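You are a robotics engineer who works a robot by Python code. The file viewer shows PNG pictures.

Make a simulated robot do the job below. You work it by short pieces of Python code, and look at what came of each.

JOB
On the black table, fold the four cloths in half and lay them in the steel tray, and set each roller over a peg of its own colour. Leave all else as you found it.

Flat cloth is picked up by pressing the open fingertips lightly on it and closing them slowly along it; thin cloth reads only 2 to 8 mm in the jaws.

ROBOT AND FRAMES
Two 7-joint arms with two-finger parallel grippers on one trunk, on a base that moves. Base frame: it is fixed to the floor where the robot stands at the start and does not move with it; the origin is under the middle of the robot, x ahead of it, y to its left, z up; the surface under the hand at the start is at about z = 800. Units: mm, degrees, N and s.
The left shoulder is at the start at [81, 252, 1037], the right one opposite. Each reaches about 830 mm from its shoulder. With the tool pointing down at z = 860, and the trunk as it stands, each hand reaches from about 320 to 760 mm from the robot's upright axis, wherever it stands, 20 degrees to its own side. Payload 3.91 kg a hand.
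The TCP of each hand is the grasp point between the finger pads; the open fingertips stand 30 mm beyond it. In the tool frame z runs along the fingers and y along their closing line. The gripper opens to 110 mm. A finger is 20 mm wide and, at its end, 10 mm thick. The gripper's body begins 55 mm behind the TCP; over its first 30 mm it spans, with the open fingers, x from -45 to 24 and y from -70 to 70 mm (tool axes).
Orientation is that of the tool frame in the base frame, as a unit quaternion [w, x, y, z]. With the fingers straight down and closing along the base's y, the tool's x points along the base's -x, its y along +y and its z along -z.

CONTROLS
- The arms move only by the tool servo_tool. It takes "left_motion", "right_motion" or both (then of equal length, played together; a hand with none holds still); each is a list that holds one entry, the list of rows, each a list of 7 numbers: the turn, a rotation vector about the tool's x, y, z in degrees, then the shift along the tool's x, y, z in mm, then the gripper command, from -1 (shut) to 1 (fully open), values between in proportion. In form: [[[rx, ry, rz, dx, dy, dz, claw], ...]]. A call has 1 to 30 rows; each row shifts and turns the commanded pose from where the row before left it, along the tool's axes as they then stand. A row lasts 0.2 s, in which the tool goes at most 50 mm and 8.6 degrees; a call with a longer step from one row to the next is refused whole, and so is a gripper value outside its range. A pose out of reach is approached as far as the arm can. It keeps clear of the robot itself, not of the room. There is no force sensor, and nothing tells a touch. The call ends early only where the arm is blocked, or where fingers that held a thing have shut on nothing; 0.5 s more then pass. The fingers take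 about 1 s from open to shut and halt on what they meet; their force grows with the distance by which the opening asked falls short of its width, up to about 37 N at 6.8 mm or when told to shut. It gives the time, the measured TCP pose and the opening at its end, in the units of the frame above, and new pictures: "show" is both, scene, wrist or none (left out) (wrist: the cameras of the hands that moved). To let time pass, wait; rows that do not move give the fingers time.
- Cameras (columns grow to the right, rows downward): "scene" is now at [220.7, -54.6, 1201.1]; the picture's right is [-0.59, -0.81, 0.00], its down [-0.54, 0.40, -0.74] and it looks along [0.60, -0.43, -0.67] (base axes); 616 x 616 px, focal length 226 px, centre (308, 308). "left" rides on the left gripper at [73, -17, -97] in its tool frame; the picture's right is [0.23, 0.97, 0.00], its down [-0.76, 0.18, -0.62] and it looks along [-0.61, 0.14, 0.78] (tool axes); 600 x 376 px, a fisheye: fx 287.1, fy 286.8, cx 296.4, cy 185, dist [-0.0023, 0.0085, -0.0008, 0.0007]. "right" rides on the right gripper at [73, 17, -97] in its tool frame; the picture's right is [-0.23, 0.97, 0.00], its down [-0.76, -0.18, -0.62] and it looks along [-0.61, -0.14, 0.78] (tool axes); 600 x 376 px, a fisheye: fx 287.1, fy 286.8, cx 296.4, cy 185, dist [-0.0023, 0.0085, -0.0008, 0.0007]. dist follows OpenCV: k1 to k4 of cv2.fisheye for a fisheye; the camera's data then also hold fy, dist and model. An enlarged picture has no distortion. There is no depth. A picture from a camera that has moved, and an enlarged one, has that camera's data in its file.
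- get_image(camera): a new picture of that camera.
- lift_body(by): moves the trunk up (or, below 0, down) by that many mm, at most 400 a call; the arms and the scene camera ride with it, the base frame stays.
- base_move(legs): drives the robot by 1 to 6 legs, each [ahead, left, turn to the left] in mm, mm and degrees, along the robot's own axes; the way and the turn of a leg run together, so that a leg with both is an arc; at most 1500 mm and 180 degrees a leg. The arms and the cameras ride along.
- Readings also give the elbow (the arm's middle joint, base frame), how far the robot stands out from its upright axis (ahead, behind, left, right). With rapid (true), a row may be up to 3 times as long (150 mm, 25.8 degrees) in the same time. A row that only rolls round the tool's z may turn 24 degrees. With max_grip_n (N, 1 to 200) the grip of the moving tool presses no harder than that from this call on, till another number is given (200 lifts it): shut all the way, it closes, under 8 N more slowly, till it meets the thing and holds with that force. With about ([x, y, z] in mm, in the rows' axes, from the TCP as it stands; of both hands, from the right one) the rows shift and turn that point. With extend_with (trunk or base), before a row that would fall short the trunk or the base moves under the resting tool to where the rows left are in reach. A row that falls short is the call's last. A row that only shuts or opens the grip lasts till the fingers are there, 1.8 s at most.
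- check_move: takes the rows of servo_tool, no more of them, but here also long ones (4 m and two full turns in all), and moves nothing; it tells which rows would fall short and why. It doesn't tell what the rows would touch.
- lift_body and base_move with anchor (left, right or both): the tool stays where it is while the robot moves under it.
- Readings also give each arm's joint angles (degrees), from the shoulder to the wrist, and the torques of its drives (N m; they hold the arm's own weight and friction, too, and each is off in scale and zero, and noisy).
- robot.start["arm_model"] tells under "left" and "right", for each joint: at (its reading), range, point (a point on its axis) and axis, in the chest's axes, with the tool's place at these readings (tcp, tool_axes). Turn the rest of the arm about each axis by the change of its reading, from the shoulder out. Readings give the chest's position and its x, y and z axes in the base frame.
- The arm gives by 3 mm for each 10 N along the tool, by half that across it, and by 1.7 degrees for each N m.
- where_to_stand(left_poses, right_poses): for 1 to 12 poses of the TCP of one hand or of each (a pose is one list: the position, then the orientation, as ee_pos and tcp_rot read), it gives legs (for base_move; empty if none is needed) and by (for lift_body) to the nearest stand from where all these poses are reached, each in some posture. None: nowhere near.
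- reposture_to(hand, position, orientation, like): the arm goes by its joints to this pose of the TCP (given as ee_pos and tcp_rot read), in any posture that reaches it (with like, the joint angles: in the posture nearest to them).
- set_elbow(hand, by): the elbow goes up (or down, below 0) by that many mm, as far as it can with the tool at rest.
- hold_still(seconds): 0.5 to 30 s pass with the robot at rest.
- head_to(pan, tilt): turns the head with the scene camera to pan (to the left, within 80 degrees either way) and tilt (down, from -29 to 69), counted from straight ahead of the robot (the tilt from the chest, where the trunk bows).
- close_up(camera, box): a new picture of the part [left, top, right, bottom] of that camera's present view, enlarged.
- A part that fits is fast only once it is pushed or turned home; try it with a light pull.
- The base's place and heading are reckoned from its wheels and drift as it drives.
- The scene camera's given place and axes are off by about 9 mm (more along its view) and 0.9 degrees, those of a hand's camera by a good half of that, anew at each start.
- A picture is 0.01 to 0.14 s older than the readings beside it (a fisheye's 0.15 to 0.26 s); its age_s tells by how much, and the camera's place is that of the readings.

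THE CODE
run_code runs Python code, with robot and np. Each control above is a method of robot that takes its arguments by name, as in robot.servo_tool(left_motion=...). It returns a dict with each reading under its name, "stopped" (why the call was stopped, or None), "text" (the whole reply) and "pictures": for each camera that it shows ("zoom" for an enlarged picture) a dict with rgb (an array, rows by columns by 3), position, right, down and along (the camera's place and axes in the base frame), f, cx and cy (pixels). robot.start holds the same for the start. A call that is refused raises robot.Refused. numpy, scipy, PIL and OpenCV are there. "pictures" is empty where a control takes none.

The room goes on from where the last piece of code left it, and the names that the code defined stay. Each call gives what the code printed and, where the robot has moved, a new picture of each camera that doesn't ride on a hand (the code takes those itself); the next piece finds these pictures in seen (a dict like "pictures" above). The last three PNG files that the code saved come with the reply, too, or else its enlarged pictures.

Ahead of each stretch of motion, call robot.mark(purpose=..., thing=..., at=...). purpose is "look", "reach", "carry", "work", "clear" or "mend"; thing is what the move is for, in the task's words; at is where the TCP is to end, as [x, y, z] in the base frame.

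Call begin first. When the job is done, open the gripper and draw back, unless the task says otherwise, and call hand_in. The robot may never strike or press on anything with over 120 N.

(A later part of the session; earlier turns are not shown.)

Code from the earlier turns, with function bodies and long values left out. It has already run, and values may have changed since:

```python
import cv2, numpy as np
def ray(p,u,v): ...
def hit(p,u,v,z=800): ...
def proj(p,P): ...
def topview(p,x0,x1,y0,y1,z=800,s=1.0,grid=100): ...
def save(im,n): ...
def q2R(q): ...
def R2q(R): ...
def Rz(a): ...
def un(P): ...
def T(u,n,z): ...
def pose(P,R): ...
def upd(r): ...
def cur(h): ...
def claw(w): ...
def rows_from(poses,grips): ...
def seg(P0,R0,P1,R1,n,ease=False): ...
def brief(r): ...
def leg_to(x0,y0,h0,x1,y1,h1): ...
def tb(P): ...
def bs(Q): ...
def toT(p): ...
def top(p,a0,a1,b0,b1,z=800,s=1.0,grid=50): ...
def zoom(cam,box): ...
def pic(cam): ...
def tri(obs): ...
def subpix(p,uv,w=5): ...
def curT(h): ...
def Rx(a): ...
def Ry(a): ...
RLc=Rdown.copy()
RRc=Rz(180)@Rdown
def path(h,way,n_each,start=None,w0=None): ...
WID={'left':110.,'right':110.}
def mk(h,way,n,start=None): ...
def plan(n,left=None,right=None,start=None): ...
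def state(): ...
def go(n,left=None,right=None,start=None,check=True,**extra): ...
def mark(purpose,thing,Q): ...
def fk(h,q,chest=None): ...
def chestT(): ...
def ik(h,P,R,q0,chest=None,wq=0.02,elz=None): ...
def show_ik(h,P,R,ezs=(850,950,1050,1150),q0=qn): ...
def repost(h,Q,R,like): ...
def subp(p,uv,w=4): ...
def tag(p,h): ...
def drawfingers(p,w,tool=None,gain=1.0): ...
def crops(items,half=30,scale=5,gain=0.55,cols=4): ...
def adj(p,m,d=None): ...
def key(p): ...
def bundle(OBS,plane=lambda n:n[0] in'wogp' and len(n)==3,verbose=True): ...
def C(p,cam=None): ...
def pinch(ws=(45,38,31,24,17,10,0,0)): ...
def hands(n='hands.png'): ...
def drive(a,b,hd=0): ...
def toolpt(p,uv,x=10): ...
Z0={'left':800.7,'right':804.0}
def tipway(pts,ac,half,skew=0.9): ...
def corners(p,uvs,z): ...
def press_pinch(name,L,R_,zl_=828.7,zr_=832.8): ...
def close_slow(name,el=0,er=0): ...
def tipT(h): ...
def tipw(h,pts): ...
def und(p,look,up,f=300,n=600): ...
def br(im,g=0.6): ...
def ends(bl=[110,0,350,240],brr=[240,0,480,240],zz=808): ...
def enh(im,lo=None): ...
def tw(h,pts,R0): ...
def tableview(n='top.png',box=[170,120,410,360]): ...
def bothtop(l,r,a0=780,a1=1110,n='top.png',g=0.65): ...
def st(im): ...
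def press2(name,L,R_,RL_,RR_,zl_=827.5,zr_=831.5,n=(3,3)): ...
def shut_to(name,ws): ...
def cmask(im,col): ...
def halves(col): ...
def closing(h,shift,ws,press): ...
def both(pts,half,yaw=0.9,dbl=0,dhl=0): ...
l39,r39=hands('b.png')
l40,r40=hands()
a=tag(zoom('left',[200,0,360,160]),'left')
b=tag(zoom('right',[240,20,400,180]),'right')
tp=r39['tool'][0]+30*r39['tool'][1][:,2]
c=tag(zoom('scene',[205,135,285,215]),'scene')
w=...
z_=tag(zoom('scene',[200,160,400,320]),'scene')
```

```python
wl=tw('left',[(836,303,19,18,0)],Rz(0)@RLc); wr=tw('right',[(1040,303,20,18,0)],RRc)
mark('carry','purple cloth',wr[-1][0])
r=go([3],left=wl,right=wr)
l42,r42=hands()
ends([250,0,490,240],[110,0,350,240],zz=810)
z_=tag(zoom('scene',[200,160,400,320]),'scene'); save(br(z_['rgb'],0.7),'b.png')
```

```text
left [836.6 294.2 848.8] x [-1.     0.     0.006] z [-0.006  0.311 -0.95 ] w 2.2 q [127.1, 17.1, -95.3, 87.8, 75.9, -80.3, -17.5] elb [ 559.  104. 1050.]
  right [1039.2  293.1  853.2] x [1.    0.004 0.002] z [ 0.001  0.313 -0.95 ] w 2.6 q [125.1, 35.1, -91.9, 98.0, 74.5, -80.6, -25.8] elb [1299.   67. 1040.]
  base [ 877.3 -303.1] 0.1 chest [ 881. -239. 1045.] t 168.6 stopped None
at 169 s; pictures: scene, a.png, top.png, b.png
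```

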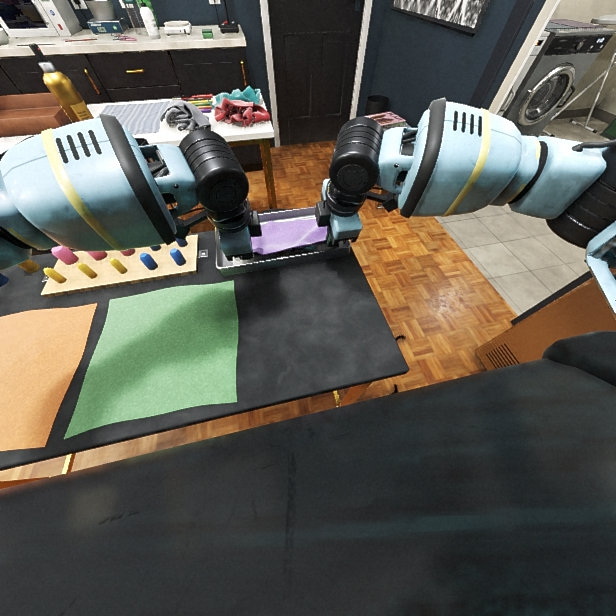

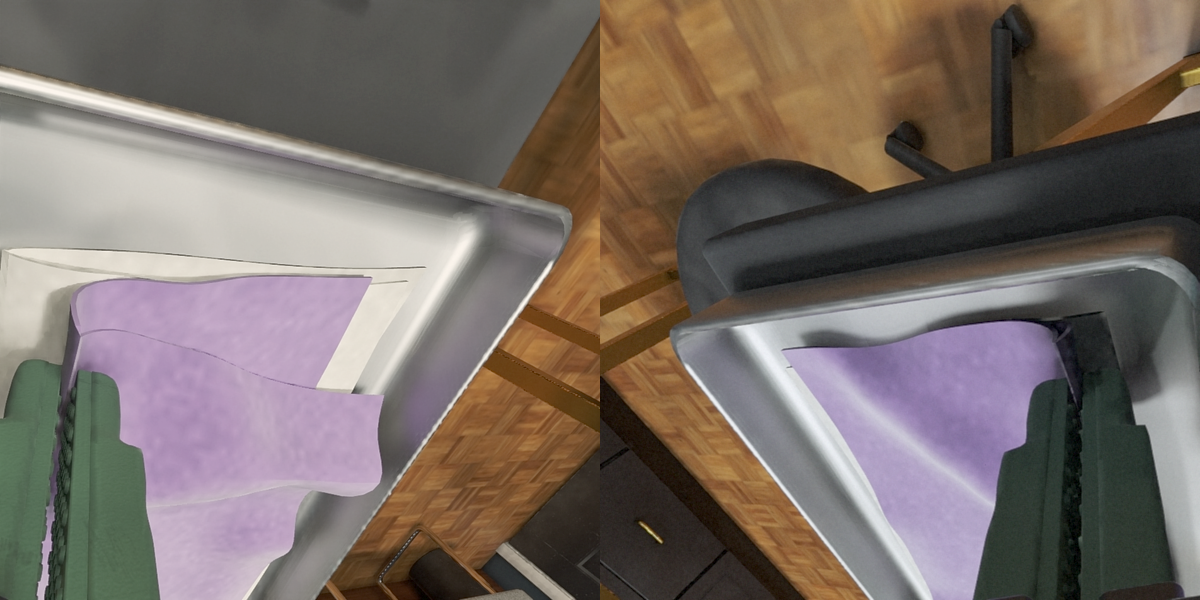

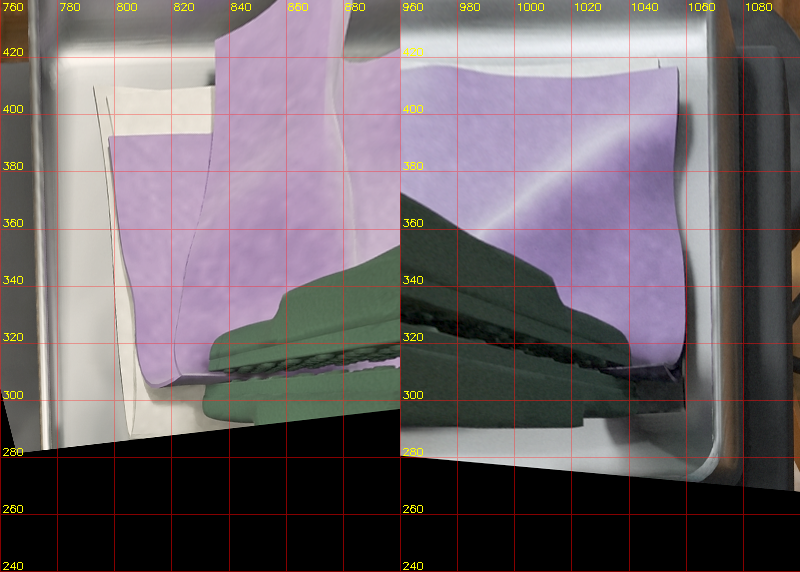

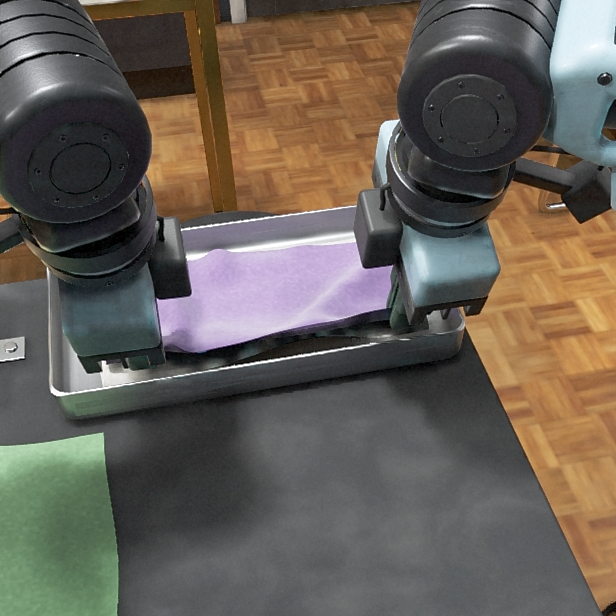

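```python
PL=[(838,340,66,16,0),(841,375,132,12,0),(846,305,140,6,0),(850,262,118,4,0),(852,228,92,5,0),(853,192,70,8,0),(854,160,48,10,0),(854,134,26,12,0),(854,118,11,12,0)]
PR=[(1041,340,66,16,0),(1044,375,130,12,0),(1049,303,136,6,0),(1053,258,118,4,0),(1055,222,96,5,0),(1056,185,74,8,0),(1057,152,50,10,0),(1057,128,27,12,0),(1057,114,12,12,0)]
wl=tipw('left',PL); wr=tipw('right',PR)
mark('mend','purple cloth',wr[-1][0])
r=go([2,3,3,2,2,2,2,2,2],left=wl,right=wr)
l43,r43=hands()
bothtop(l43,r43)
z_=tag(zoom('scene',[190,170,410,390]),'scene'); save(br(z_['rgb'],0.7),'b.png')
```

```text
left [853.7 111.9 841. ] x [-1.     0.004  0.002] z [-0.001  0.203 -0.979] w 2.6 q [127.0, 19.2, -94.6, 120.2, 79.3, -87.7, 11.3] elb [ 547.  101. 1051.]
  right [1056.2  107.6  845.8] x [ 1.    -0.005 -0.001] z [ 0.     0.207 -0.978] w 2.6 q [124.7, 48.3, -91.8, 135.2, 77.6, -88.2, -2.5] elb [1361.   22. 1038.]
  base [ 877.3 -303.1] 0.1 chest [ 880. -239. 1047.] t 173.0 stopped None
at 173 s; pictures: scene, hands.png, top.png, b.png
```

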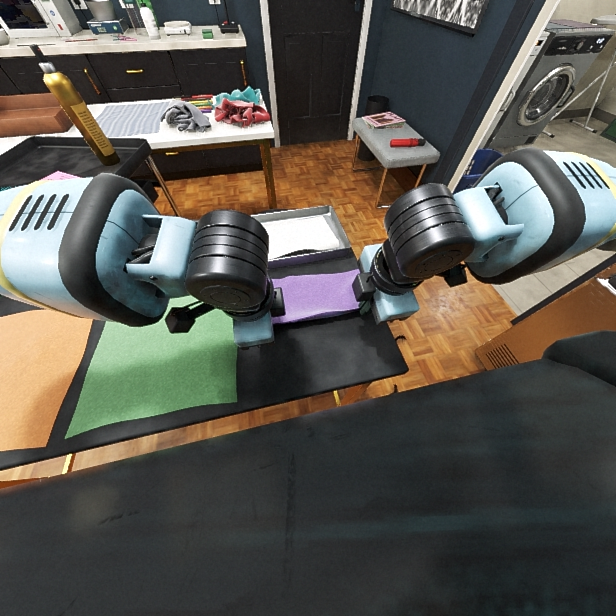

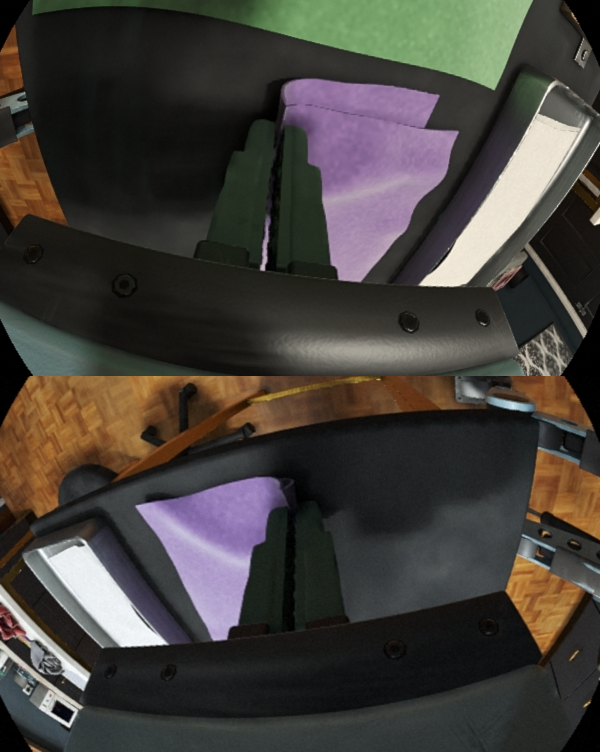

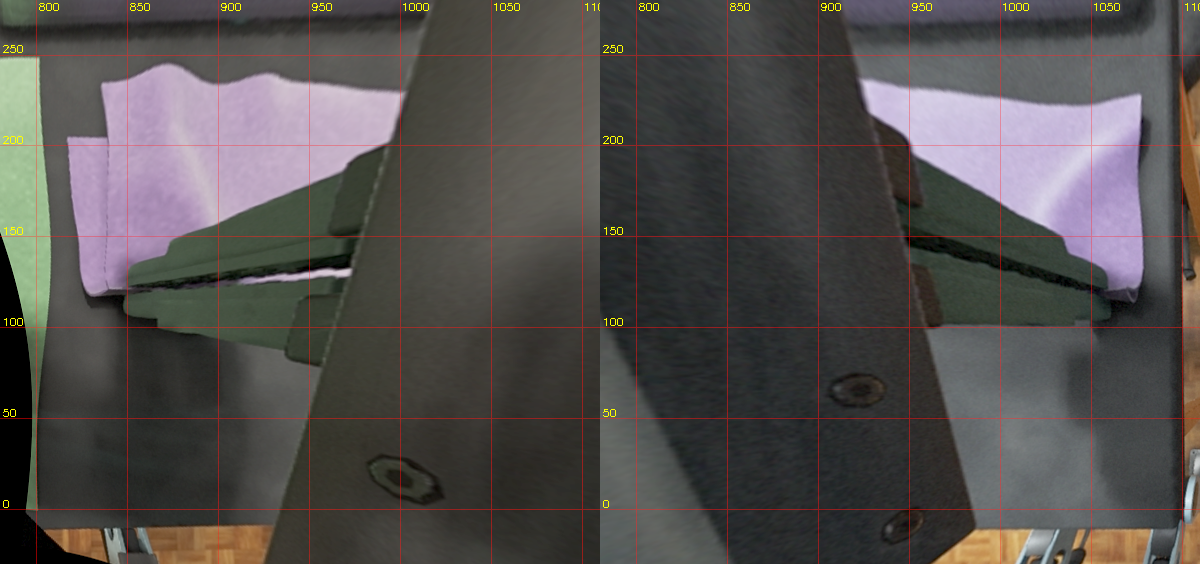

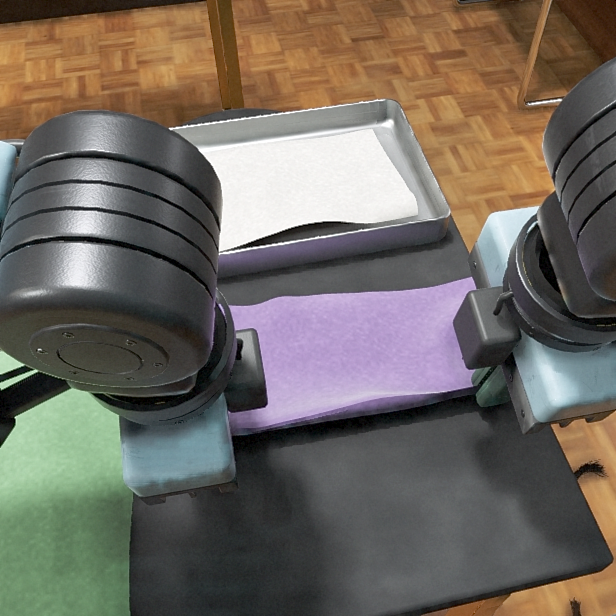

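```python
wl=tipw('left',[(854,118,12,12,16),(854,118,13,12,16),(854,113,42,12,18),(851,190,48,6,6),(848,235,30,3,0)])
mark('mend','purple cloth',wl[-1][0])
r=go([2,1,2,3,2],left=wl)
l44,r44=hands()
def lefttop(l,n='top.png',z=803):
    save(br(top(C(l),790,990,50,270,z=z,s=0.3,grid=20),0.7),n)
lefttop(l44)
z_=tag(zoom('scene',[190,200,410,420]),'scene'); save(br(z_['rgb'],0.7),'b.png')
```

```text
left [847.3 232.9 861. ] x [-1.    -0.005 -0.001] z [ 0.001  0.053 -0.999] w 0.0 q [126.7, 16.6, -91.2, 89.7, 89.8, -88.8, -16.6] elb [ 562.  104. 1051.]
  right [1056.4  108.   845.8] x [ 1.    -0.003  0.001] z [ 0.002  0.207 -0.978] w 2.6 q [124.7, 48.3, -91.8, 135.1, 77.7, -88.3, -2.7] elb [1361.   22. 1038.]
  base [ 877.3 -303.1] 0.1 chest [ 880. -239. 1046.] t 175.5 stopped None
at 175 s; pictures: scene, hands.png, top.png, b.png
```

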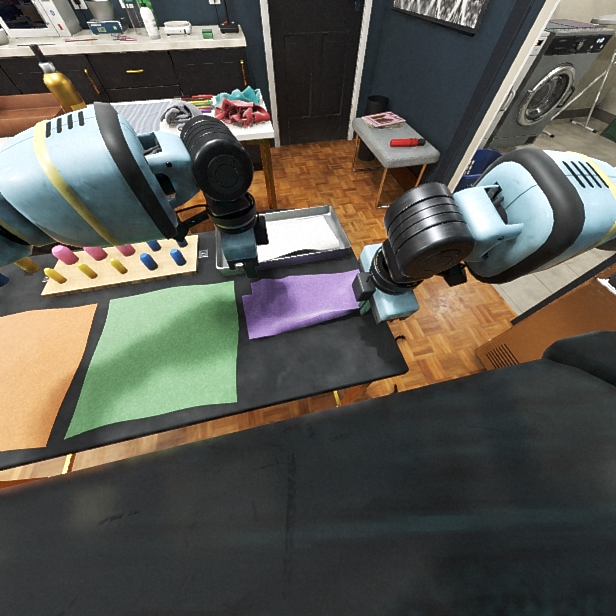

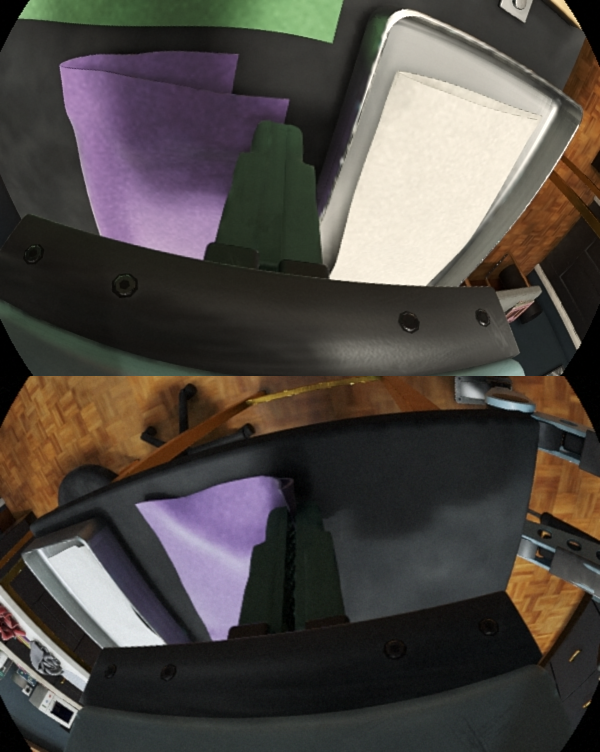

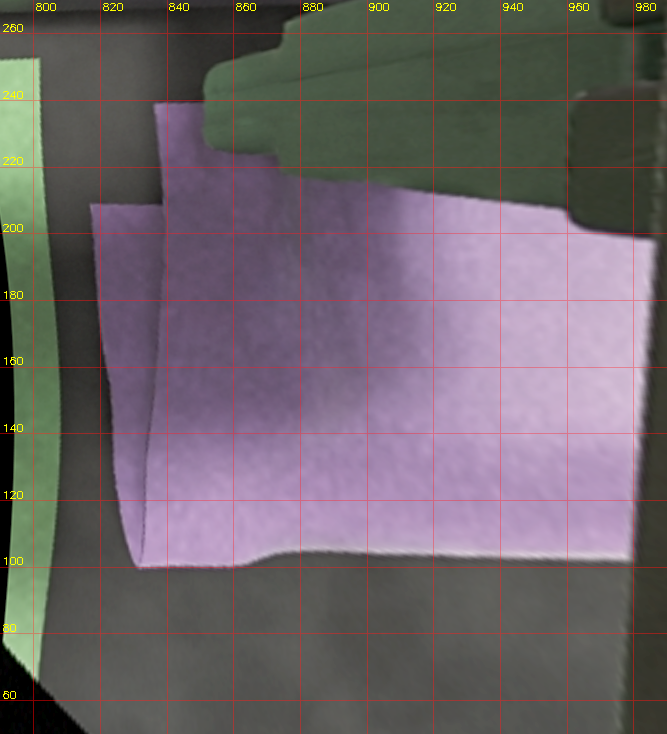

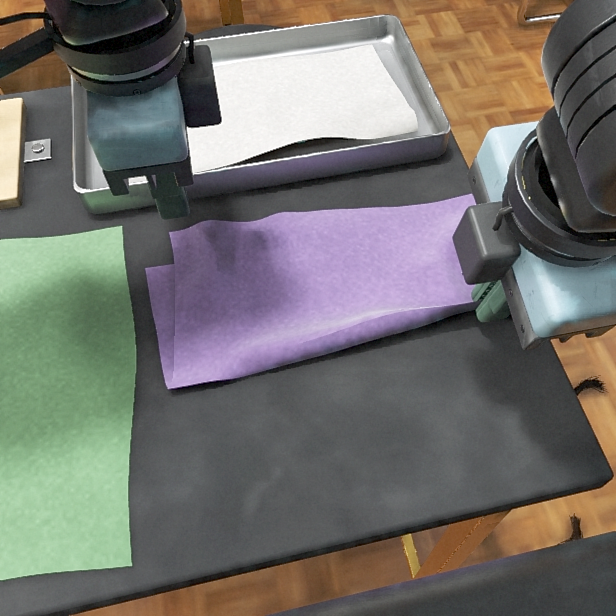

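```python
R3=Rx(3)@RLc
wl=[(np.array([849,239,841.]),R3,0),(np.array([849,239,829.]),R3,0),(np.array([836,226,829.]),R3,0),(np.array([827,209,829.]),R3,0)]
mark('mend','purple cloth',wl[-1][0])
r=go([2,2,3,3],left=wl)
l45,r45=hands()
lefttop(l45)
z_=tag(zoom('scene',[190,200,410,420]),'scene'); save(br(z_['rgb'],0.7),'b.png')
```

```text
left [828.1 210.3 832.3] x [-1.     0.003 -0.007] z [ 0.007  0.063 -0.998] w 0.0 q [123.6, 21.4, -92.1, 98.0, 86.2, -86.7, -13.3] elb [ 535.   98. 1033.]
  right [1056.7  108.1  845.8] x [ 1.    -0.005  0.001] z [ 0.002  0.208 -0.978] w 2.6 q [124.7, 48.3, -91.8, 135.1, 77.7, -88.3, -2.7] elb [1361.   22. 1038.]
  base [ 877.3 -303.1] 0.1 chest [ 881. -239. 1046.] t 177.8 stopped None
at 178 s; pictures: scene, hands.png, top.png, b.png
```

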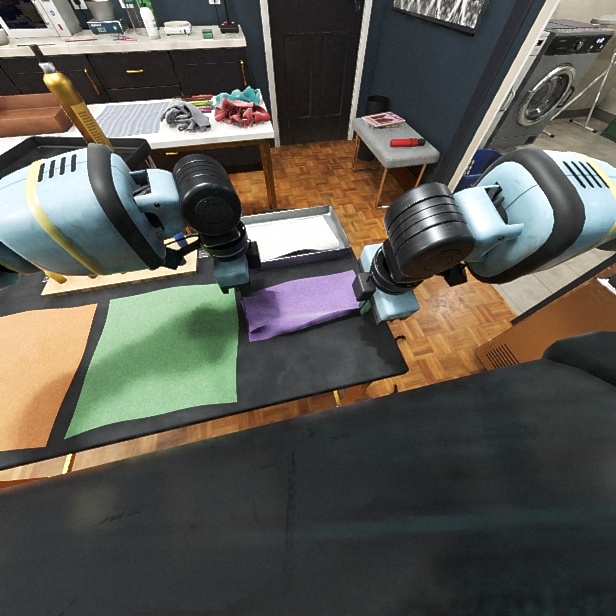

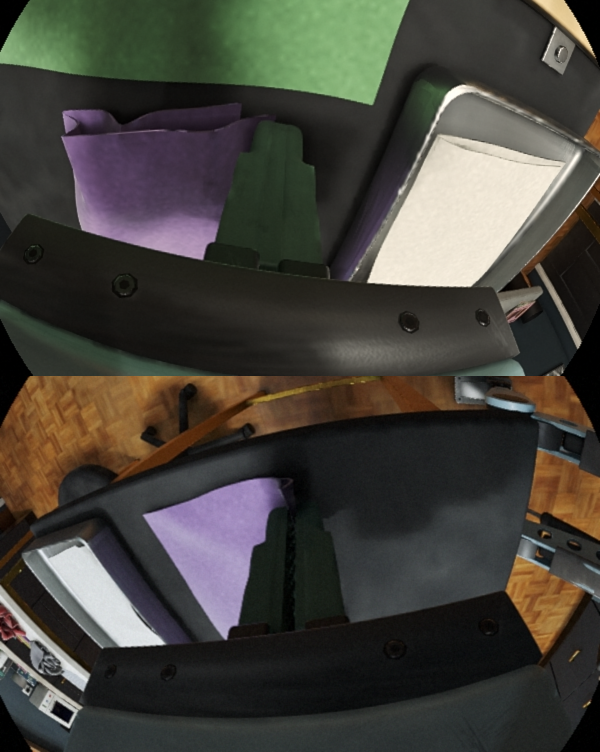

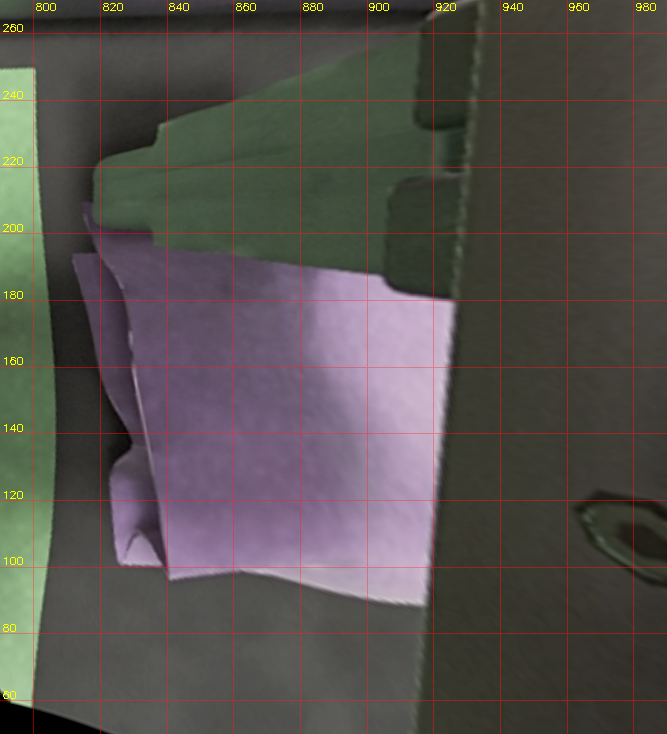

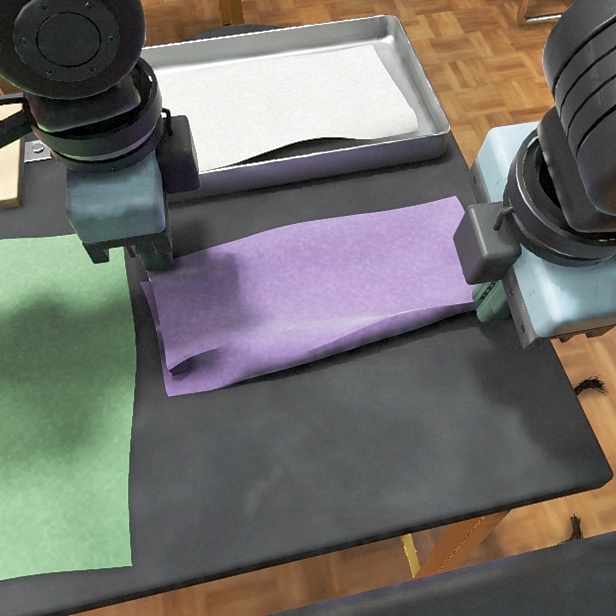

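```python
wl=tipw('left',[(829,211,22,3,0),(840,170,22,0,0),(846,152,6.5,0,0),(847,120,5.5,0,0),(847,92,5.5,0,0),(847,86,30,0,0),(849,104,42,0,40)])
mark('mend','purple cloth',wl[-1][0])
r=go([2,2,2,3,3,2,2],left=wl)
l46,r46=hands()
lefttop(l46)
z_=tag(zoom('scene',[190,200,410,420]),'scene'); save(br(z_['rgb'],0.7),'b.png')
```

```text
left [848.3 102.8 870.2] x [-1.     0.001  0.005] z [-0.005 -0.007 -1.   ] w 40.0 q [127.7, 20.3, -89.4, 115.0, 94.6, -90.5, 4.7] elb [ 541.   99. 1057.]
  right [1056.5  108.1  845.7] x [ 1.    -0.005  0.001] z [ 0.002  0.208 -0.978] w 2.6 q [124.8, 48.3, -91.7, 135.1, 77.8, -88.3, -2.7] elb [1361.   22. 1038.]
  base [ 877.3 -303.1] 0.1 chest [ 880. -239. 1046.] t 181.5 stopped None
at 181 s; pictures: scene, hands.png, top.png, b.png
```

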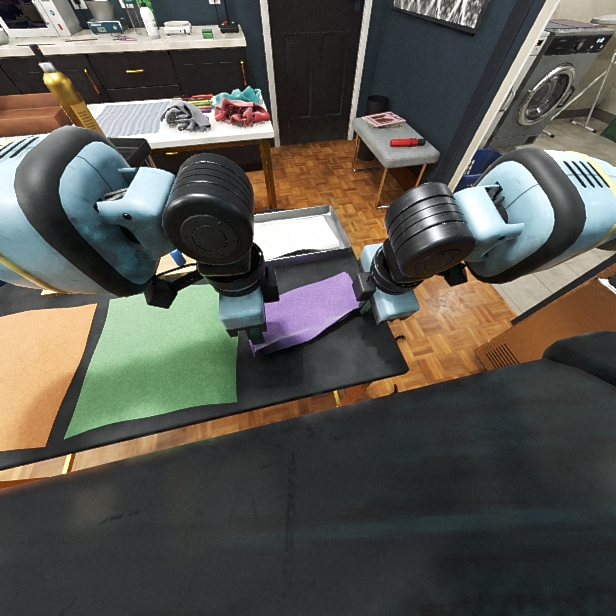

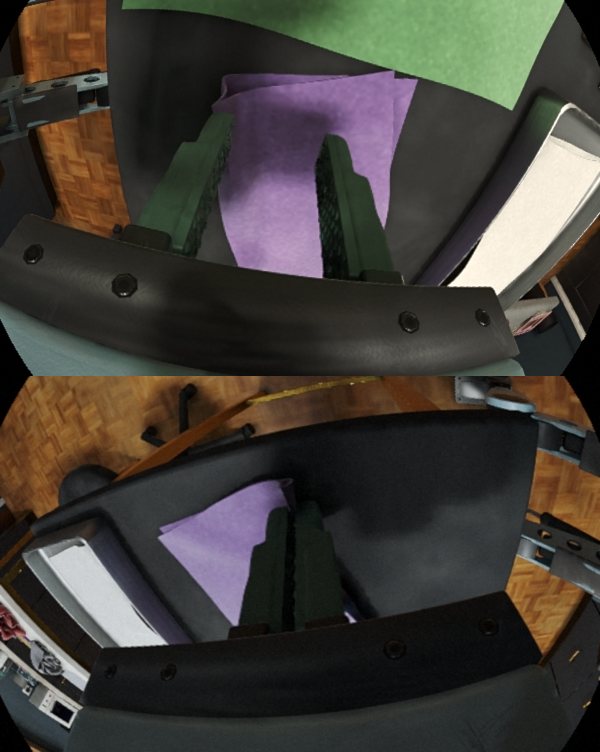

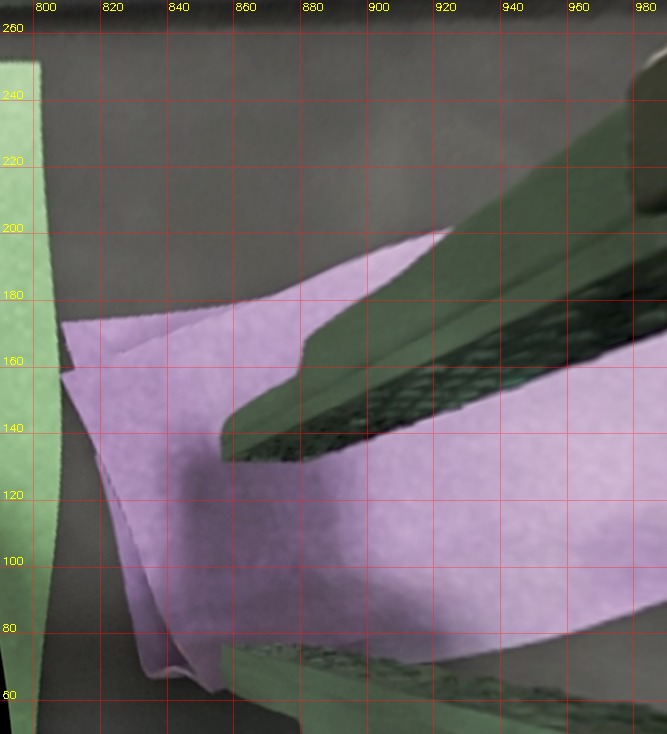

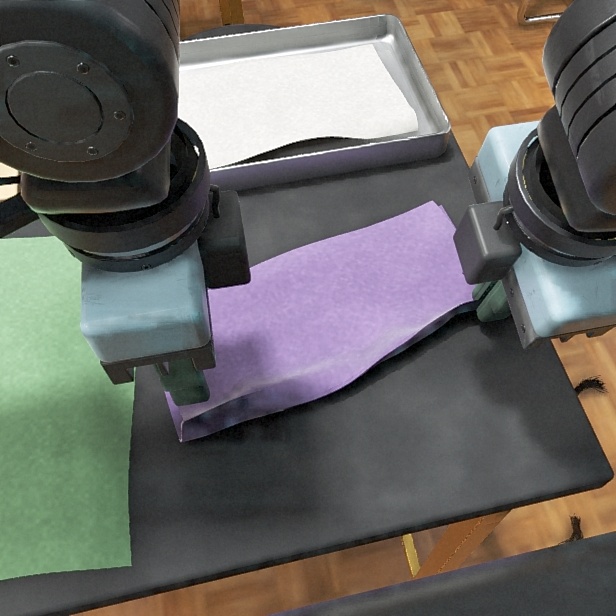

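```python
Rg=Rz(11)@Rx(3)@RLc
wl=[(np.array([861,77,856.]),Rg,42),(np.array([861,76,829.5]),Rg,42)]
mark('mend','purple cloth',wl[-1][0])
r=go([2,3],left=wl)
l47,r47=hands('b.png')
dl=curT('left')[0][2]-829.5; print(dl)
if 1<dl<6:
    sh=Rz(11)@np.array([0,19,0.]); n=6
    rows=[[0,0,0,*(Rg.T@sh/n),claw(w)] for w in(36,30,24,18,12,0)]+[[0,0,0,0,0,0,-1]]
    r=upd(robot.servo_tool(left_motion=[np.array(rows).tolist()])); WID['left']=0.; state()
l48,r48=hands()
save(br(np.hstack([top(C(l48),780,980,30,260,z=803,s=0.4,grid=20),top(C(r48),900,1100,30,260,z=806,s=0.4,grid=20)]),0.7),'top.png')
```

```text
left [860.4  76.8 831.5] x [-0.982 -0.189 -0.001] z [-0.008  0.048 -0.999] w 42.9 q [124.8, 17.6, -93.4, 120.0, 86.7, -87.9, 23.3] elb [ 556.  104. 1039.]
  right [1056.5  108.   846. ] x [ 1.    -0.005  0.001] z [ 0.002  0.208 -0.978] w 2.6 q [124.8, 48.3, -91.7, 135.1, 77.8, -88.3, -2.7] elb [1361.   22. 1038.]
  base [ 877.3 -303.1] 0.1 chest [ 880. -239. 1046.] t 182.7 stopped None
1.9999999999998863
  left [859.2  94.6 832.5] x [-0.981 -0.193 -0.001] z [-0.009  0.05  -0.999] w 3.8 q [124.8, 18.2, -93.2, 117.2, 86.7, -87.9, 20.1] elb [ 553.  104. 1038.]
  right [1056.3  107.8  845.9] x [ 1.    -0.002 -0.002] z [-0.002  0.207 -0.978] w 2.6 q [124.8, 48.3, -91.7, 135.1, 77.8, -88.2, -2.7] elb [1361.   22. 1038.]
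  base [ 877.3 -303.1] 0.1 chest [ 881. -239. 1046.] t 184.2 stopped None
at 184 s; pictures: scene, b.png, hands.png, top.png
```

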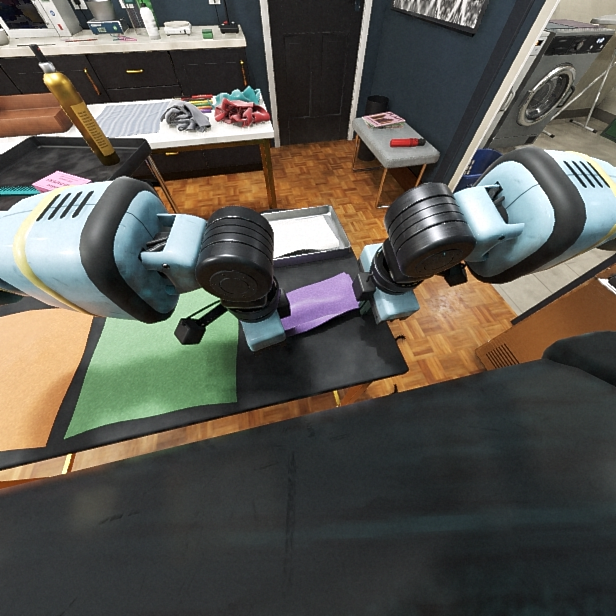

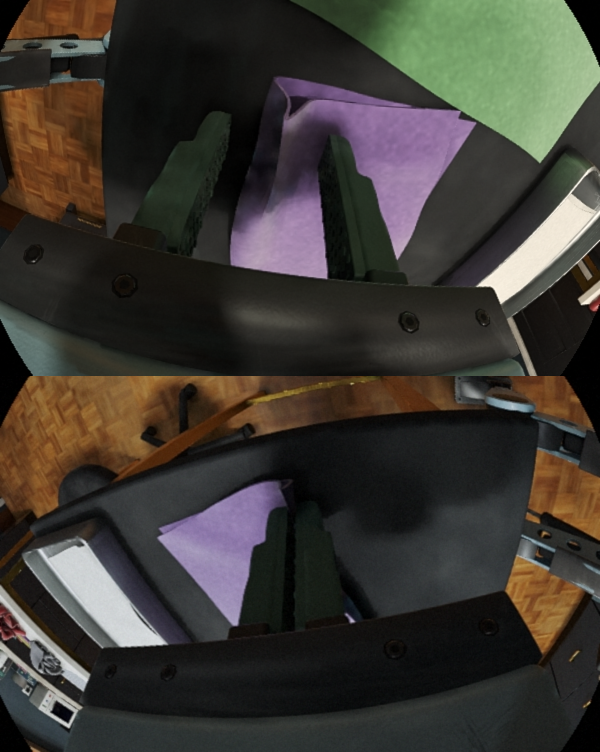

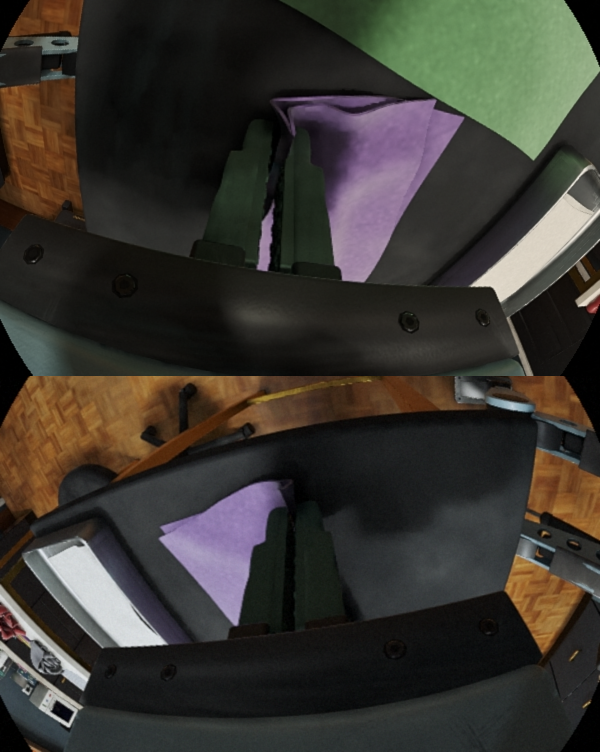

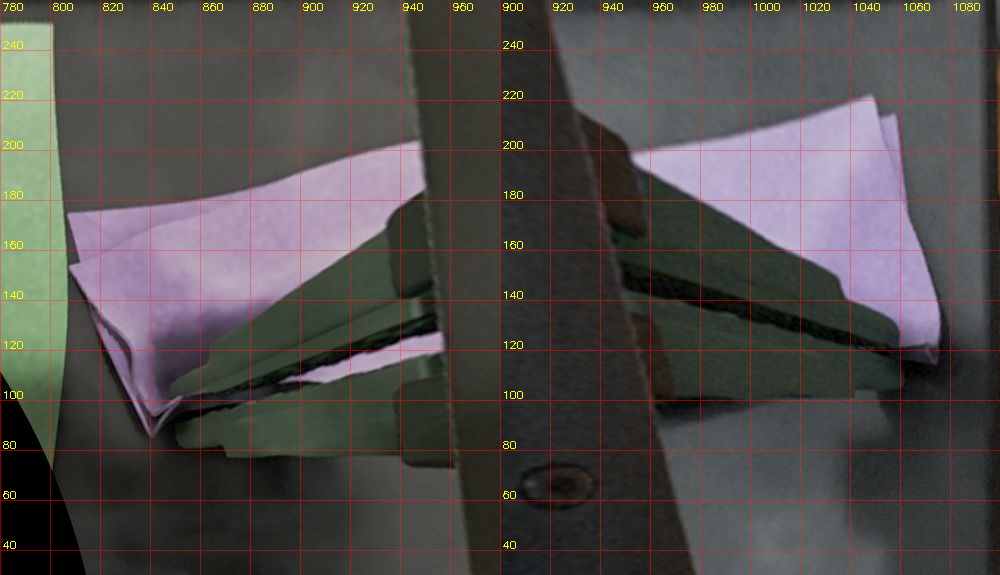

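```python
def twy(h,pts):
    R0=RLc if h=='left' else RRc; w=[]
    for a_,b_,h_,t_,y_,w_ in pts:
        R=Rz(y_)@Rx(t_)@R0; w.append((np.array([a_,b_,Z0[h]+h_])-30*R[:,2],R,w_))
    return w
wl=twy('left',[(856,118,45,3,9,0),(851,165,108,5,5,0),(847,215,135,9,2,0)])
wr=twy('right',[(1054,135,58,10,-1,0),(1049,175,125,9,-1,0),(1044,215,152,9,0,0)])
mark('carry','purple cloth',wr[-1][0])
r=go([2,3,3],left=wl,right=wr)
l49,r49=hands()
a=tag(zoom('left',[200,0,360,160]),'left'); b=tag(zoom('right',[220,20,380,180]),'right')
save(br(np.hstack([a['rgb'],b['rgb']]),0.6),'a.png')
z_=tag(zoom('scene',[190,150,400,320]),'scene'); save(br(z_['rgb'],0.6),'b.png')
```

```text
left [845.8 211.7 962.4] x [-0.999 -0.033  0.001] z [-0.006  0.154 -0.988] w 2.9 q [135.8, 18.0, -85.3, 95.9, 93.4, -95.7, -10.0] elb [ 554.   96. 1106.]
  right [1044.4  211.3  984.9] x [1.    0.    0.001] z [ 0.     0.155 -0.988] w 2.6 q [136.8, 38.2, -82.7, 105.5, 95.8, -98.5, -22.0] elb [1315.   50. 1103.]
  base [ 877.3 -303.1] 0.1 chest [ 880. -239. 1047.] t 186.3 stopped None
at 187 s; pictures: scene, hands.png, a.png, b.png
```

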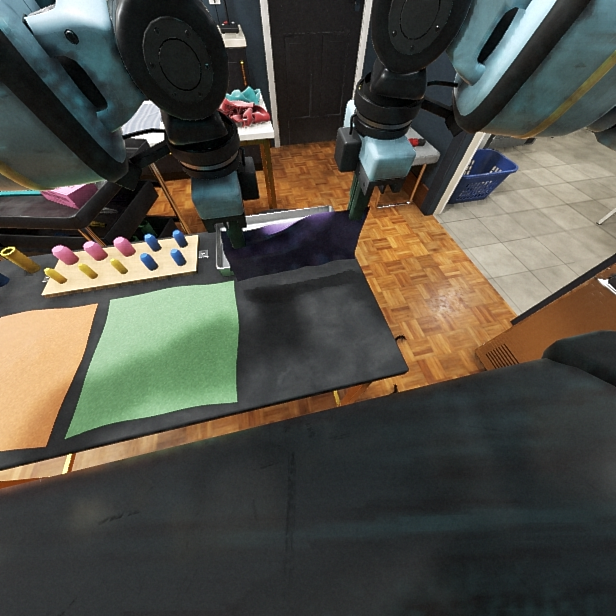

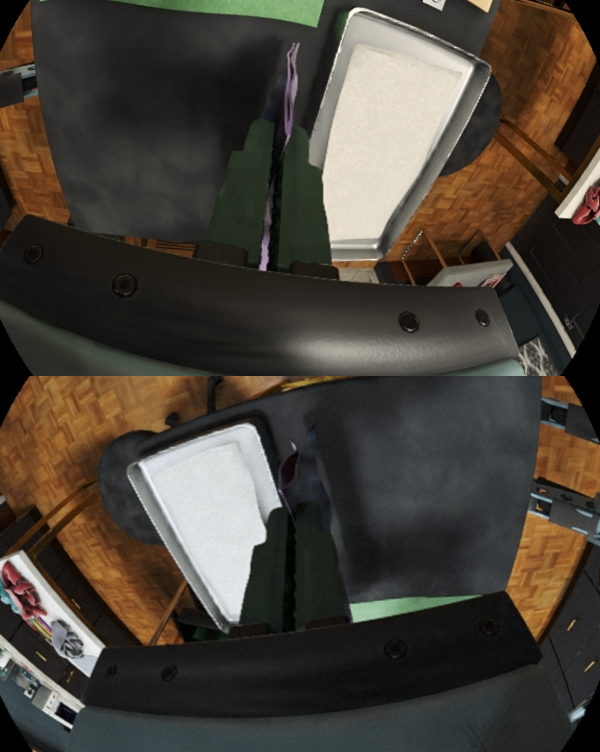

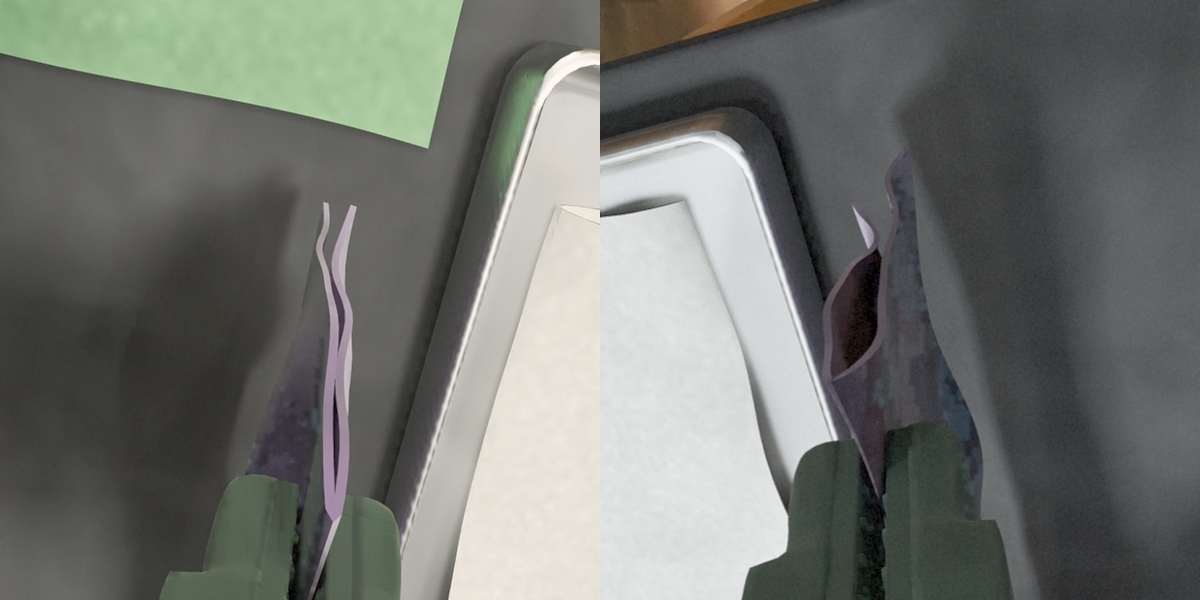

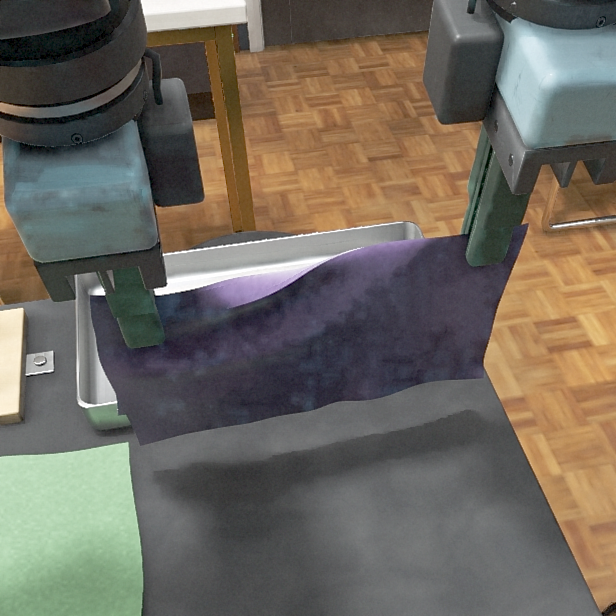

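```python
for nm,u_,p,v_ in[('near L',(140,445),a,(326,204)),('far L',(119,414),a,(353,206)),('near R',(483,378),b,(305,150)),('apex L',(90,296),a,(335,518))]:
    X,e=tri([(C(z_),u_),(C(p),v_)]); print(nm,X.round(1),e,'from tip',(X-tipT(p['cam'])).round(1))
print((hit(C(b),253,205,tipT('right')[2]-108)-tipT('right')).round(1))
```

```text
near L [818.3 227.2 822.9] [0.8, 0.8] from tip [ -27.3   10.9 -109.8]
far L [812.5 227.4 855.5] [1.3, 1.3] from tip [-33.1  11.1 -77.2]
near R [1066.1  224.6  841. ] [0.3, 0.3] from tip [  21.8    8.6 -114.3]
apex L [826.9 213.  958.6] [0.5, 0.5] from tip [-18.7  -3.3  25.9]
[  14.    22.2 -108. ]
at 187 s; pictures: none, as the robot has not moved
```

```python
PL=[(848,120,134,-2,0),(850,58,128,-10,0),(850,62,112,-12,0),(850,85,103,-12,0),(850,108,84,-12,0),(850,135,70,-12,0),(850,160,50,-12,0),(850,180,28,-12,0),(850,195,11,-12,0)]
PR=[(1047,120,145,-2,0),(1049,58,134,-10,0),(1049,62,114,-12,0),(1049,86,105,-12,0),(1049,112,89,-12,0),(1049,141,73,-12,0),(1049,168,52,-12,0),(1049,189,29,-12,0),(1049,204,12,-12,0)]
wl=tipw('left',PL); wr=tipw('right',PR)
mark('mend','purple cloth',wr[-1][0])
r=go([3,3,2,1,1,1,1,1,2],left=wl,right=wr)
l50,r50=hands()
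bothtop(l50,r50)
z_=tag(zoom('scene',[190,200,410,420]),'scene'); save(br(z_['rgb'],0.7),'b.png')
```

```text
left [850.1 200.9 840.7] x [-1.    -0.001  0.004] z [-0.004 -0.206 -0.979] w 3.2 q [122.4, 14.9, -89.5, 84.9, 99.8, -94.2, -19.4] elb [ 572.  107. 1027.]
  right [1049.4  210.   845.7] x [ 1.    -0.001  0.001] z [ 0.001 -0.209 -0.978] w 2.6 q [123.1, 35.0, -89.6, 94.4, 99.8, -96.2, -29.9] elb [1299.   68. 1032.]
  base [ 877.3 -303.1] 0.1 chest [ 880. -239. 1046.] t 190.8 stopped None
at 191 s; pictures: scene, hands.png, top.png, b.png
```

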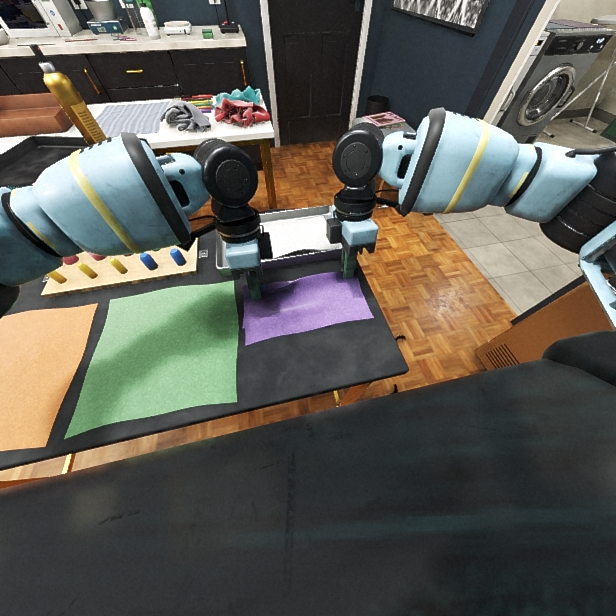

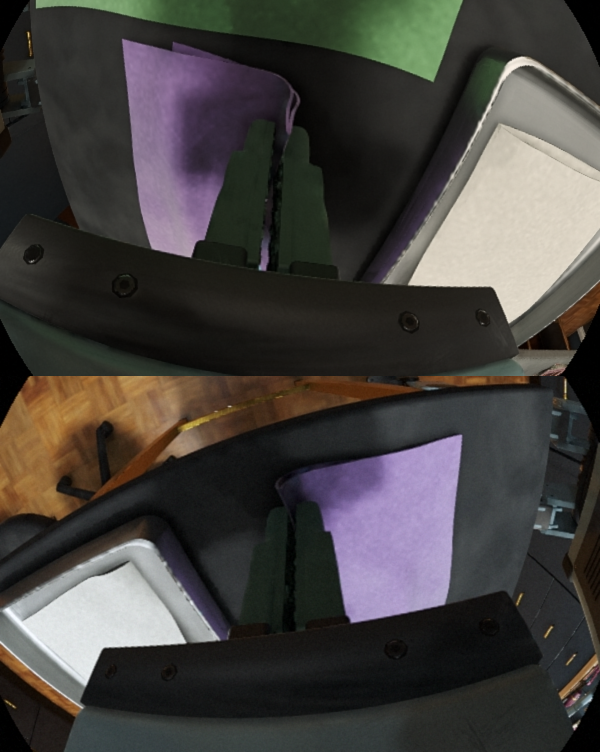

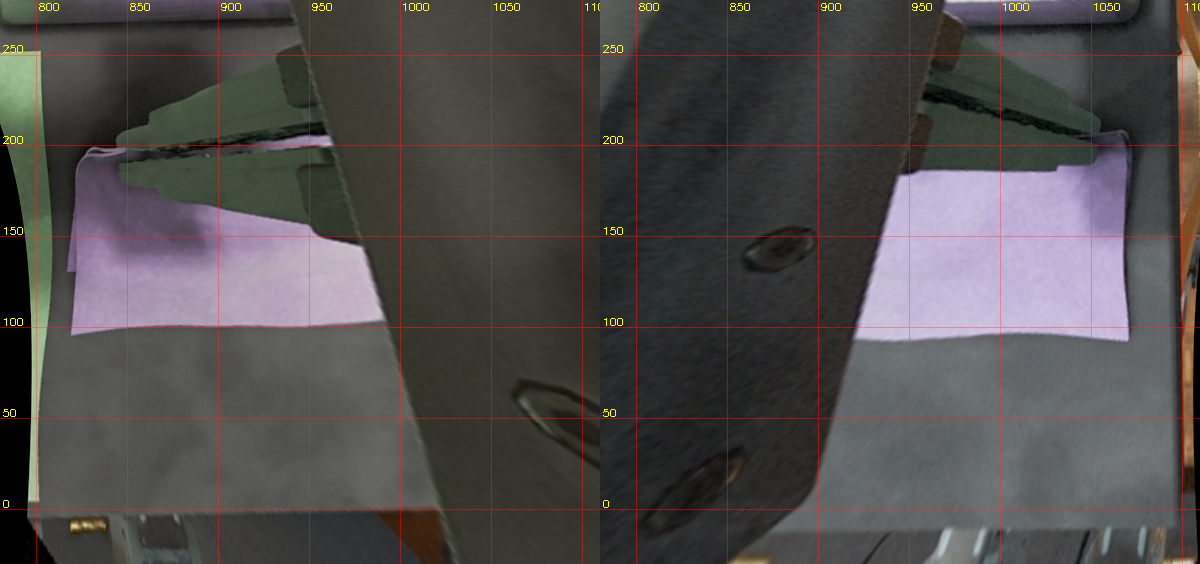

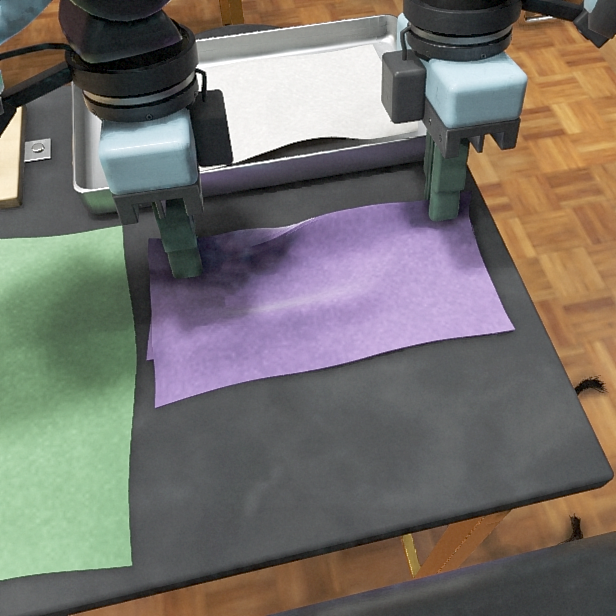

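```python
wl=tipw('left',[(850,195,12,-12,16),(850,195,13,-12,16),(850,203,48,-12,18),(842,130,48,-6,6),(836,98,26,-3,0)])
mark('mend','purple cloth',wl[-1][0])
r=go([2,1,2,3,2],left=wl)
l51,r51=hands('b.png')
Rm=Rx(-3)@RLc
wl=[(np.array([836,99,840.]),Rm,0),(np.array([836,99,829.]),Rm,0),(np.array([836,119,829.]),Rm,0)]
r=go([1,2,4],left=wl)
l52,r52=hands()
lefttop(l52)
z_=tag(zoom('scene',[190,200,410,420]),'scene'); save(br(z_['rgb'],0.7),'a.png')
```

```text
left [835.9  98.5 856.8] x [-1.    -0.001 -0.001] z [ 0.001 -0.053 -0.999] w 0.0 q [125.7, 22.7, -89.9, 116.0, 94.9, -89.8, 3.4] elb [ 528.   96. 1046.]
  right [1049.6  209.8  846. ] x [ 1.    -0.002  0.001] z [-0.    -0.207 -0.978] w 2.6 q [123.1, 35.0, -89.6, 94.5, 99.8, -96.2, -29.8] elb [1299.   68. 1032.]
  base [ 877.3 -303.1] 0.1 chest [ 881. -239. 1046.] t 193.6 stopped None
  left [836.7 117.7 832.1] x [-1.     0.001  0.001] z [-0.001 -0.055 -0.998] w 0.0 q [123.0, 22.3, -91.5, 111.9, 91.9, -88.6, -0.5] elb [ 530.   97. 1030.]
  right [1049.7  209.3  846. ] x [ 1.    -0.002  0.001] z [-0.    -0.207 -0.978] w 2.6 q [123.1, 35.0, -89.6, 94.5, 99.8, -96.2, -29.8] elb [1299.   68. 1032.]
  base [ 877.3 -303.1] 0.1 chest [ 880. -240. 1046.] t 195.3 stopped None
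at 195 s; pictures: scene, hands.png, top.png, a.png
```

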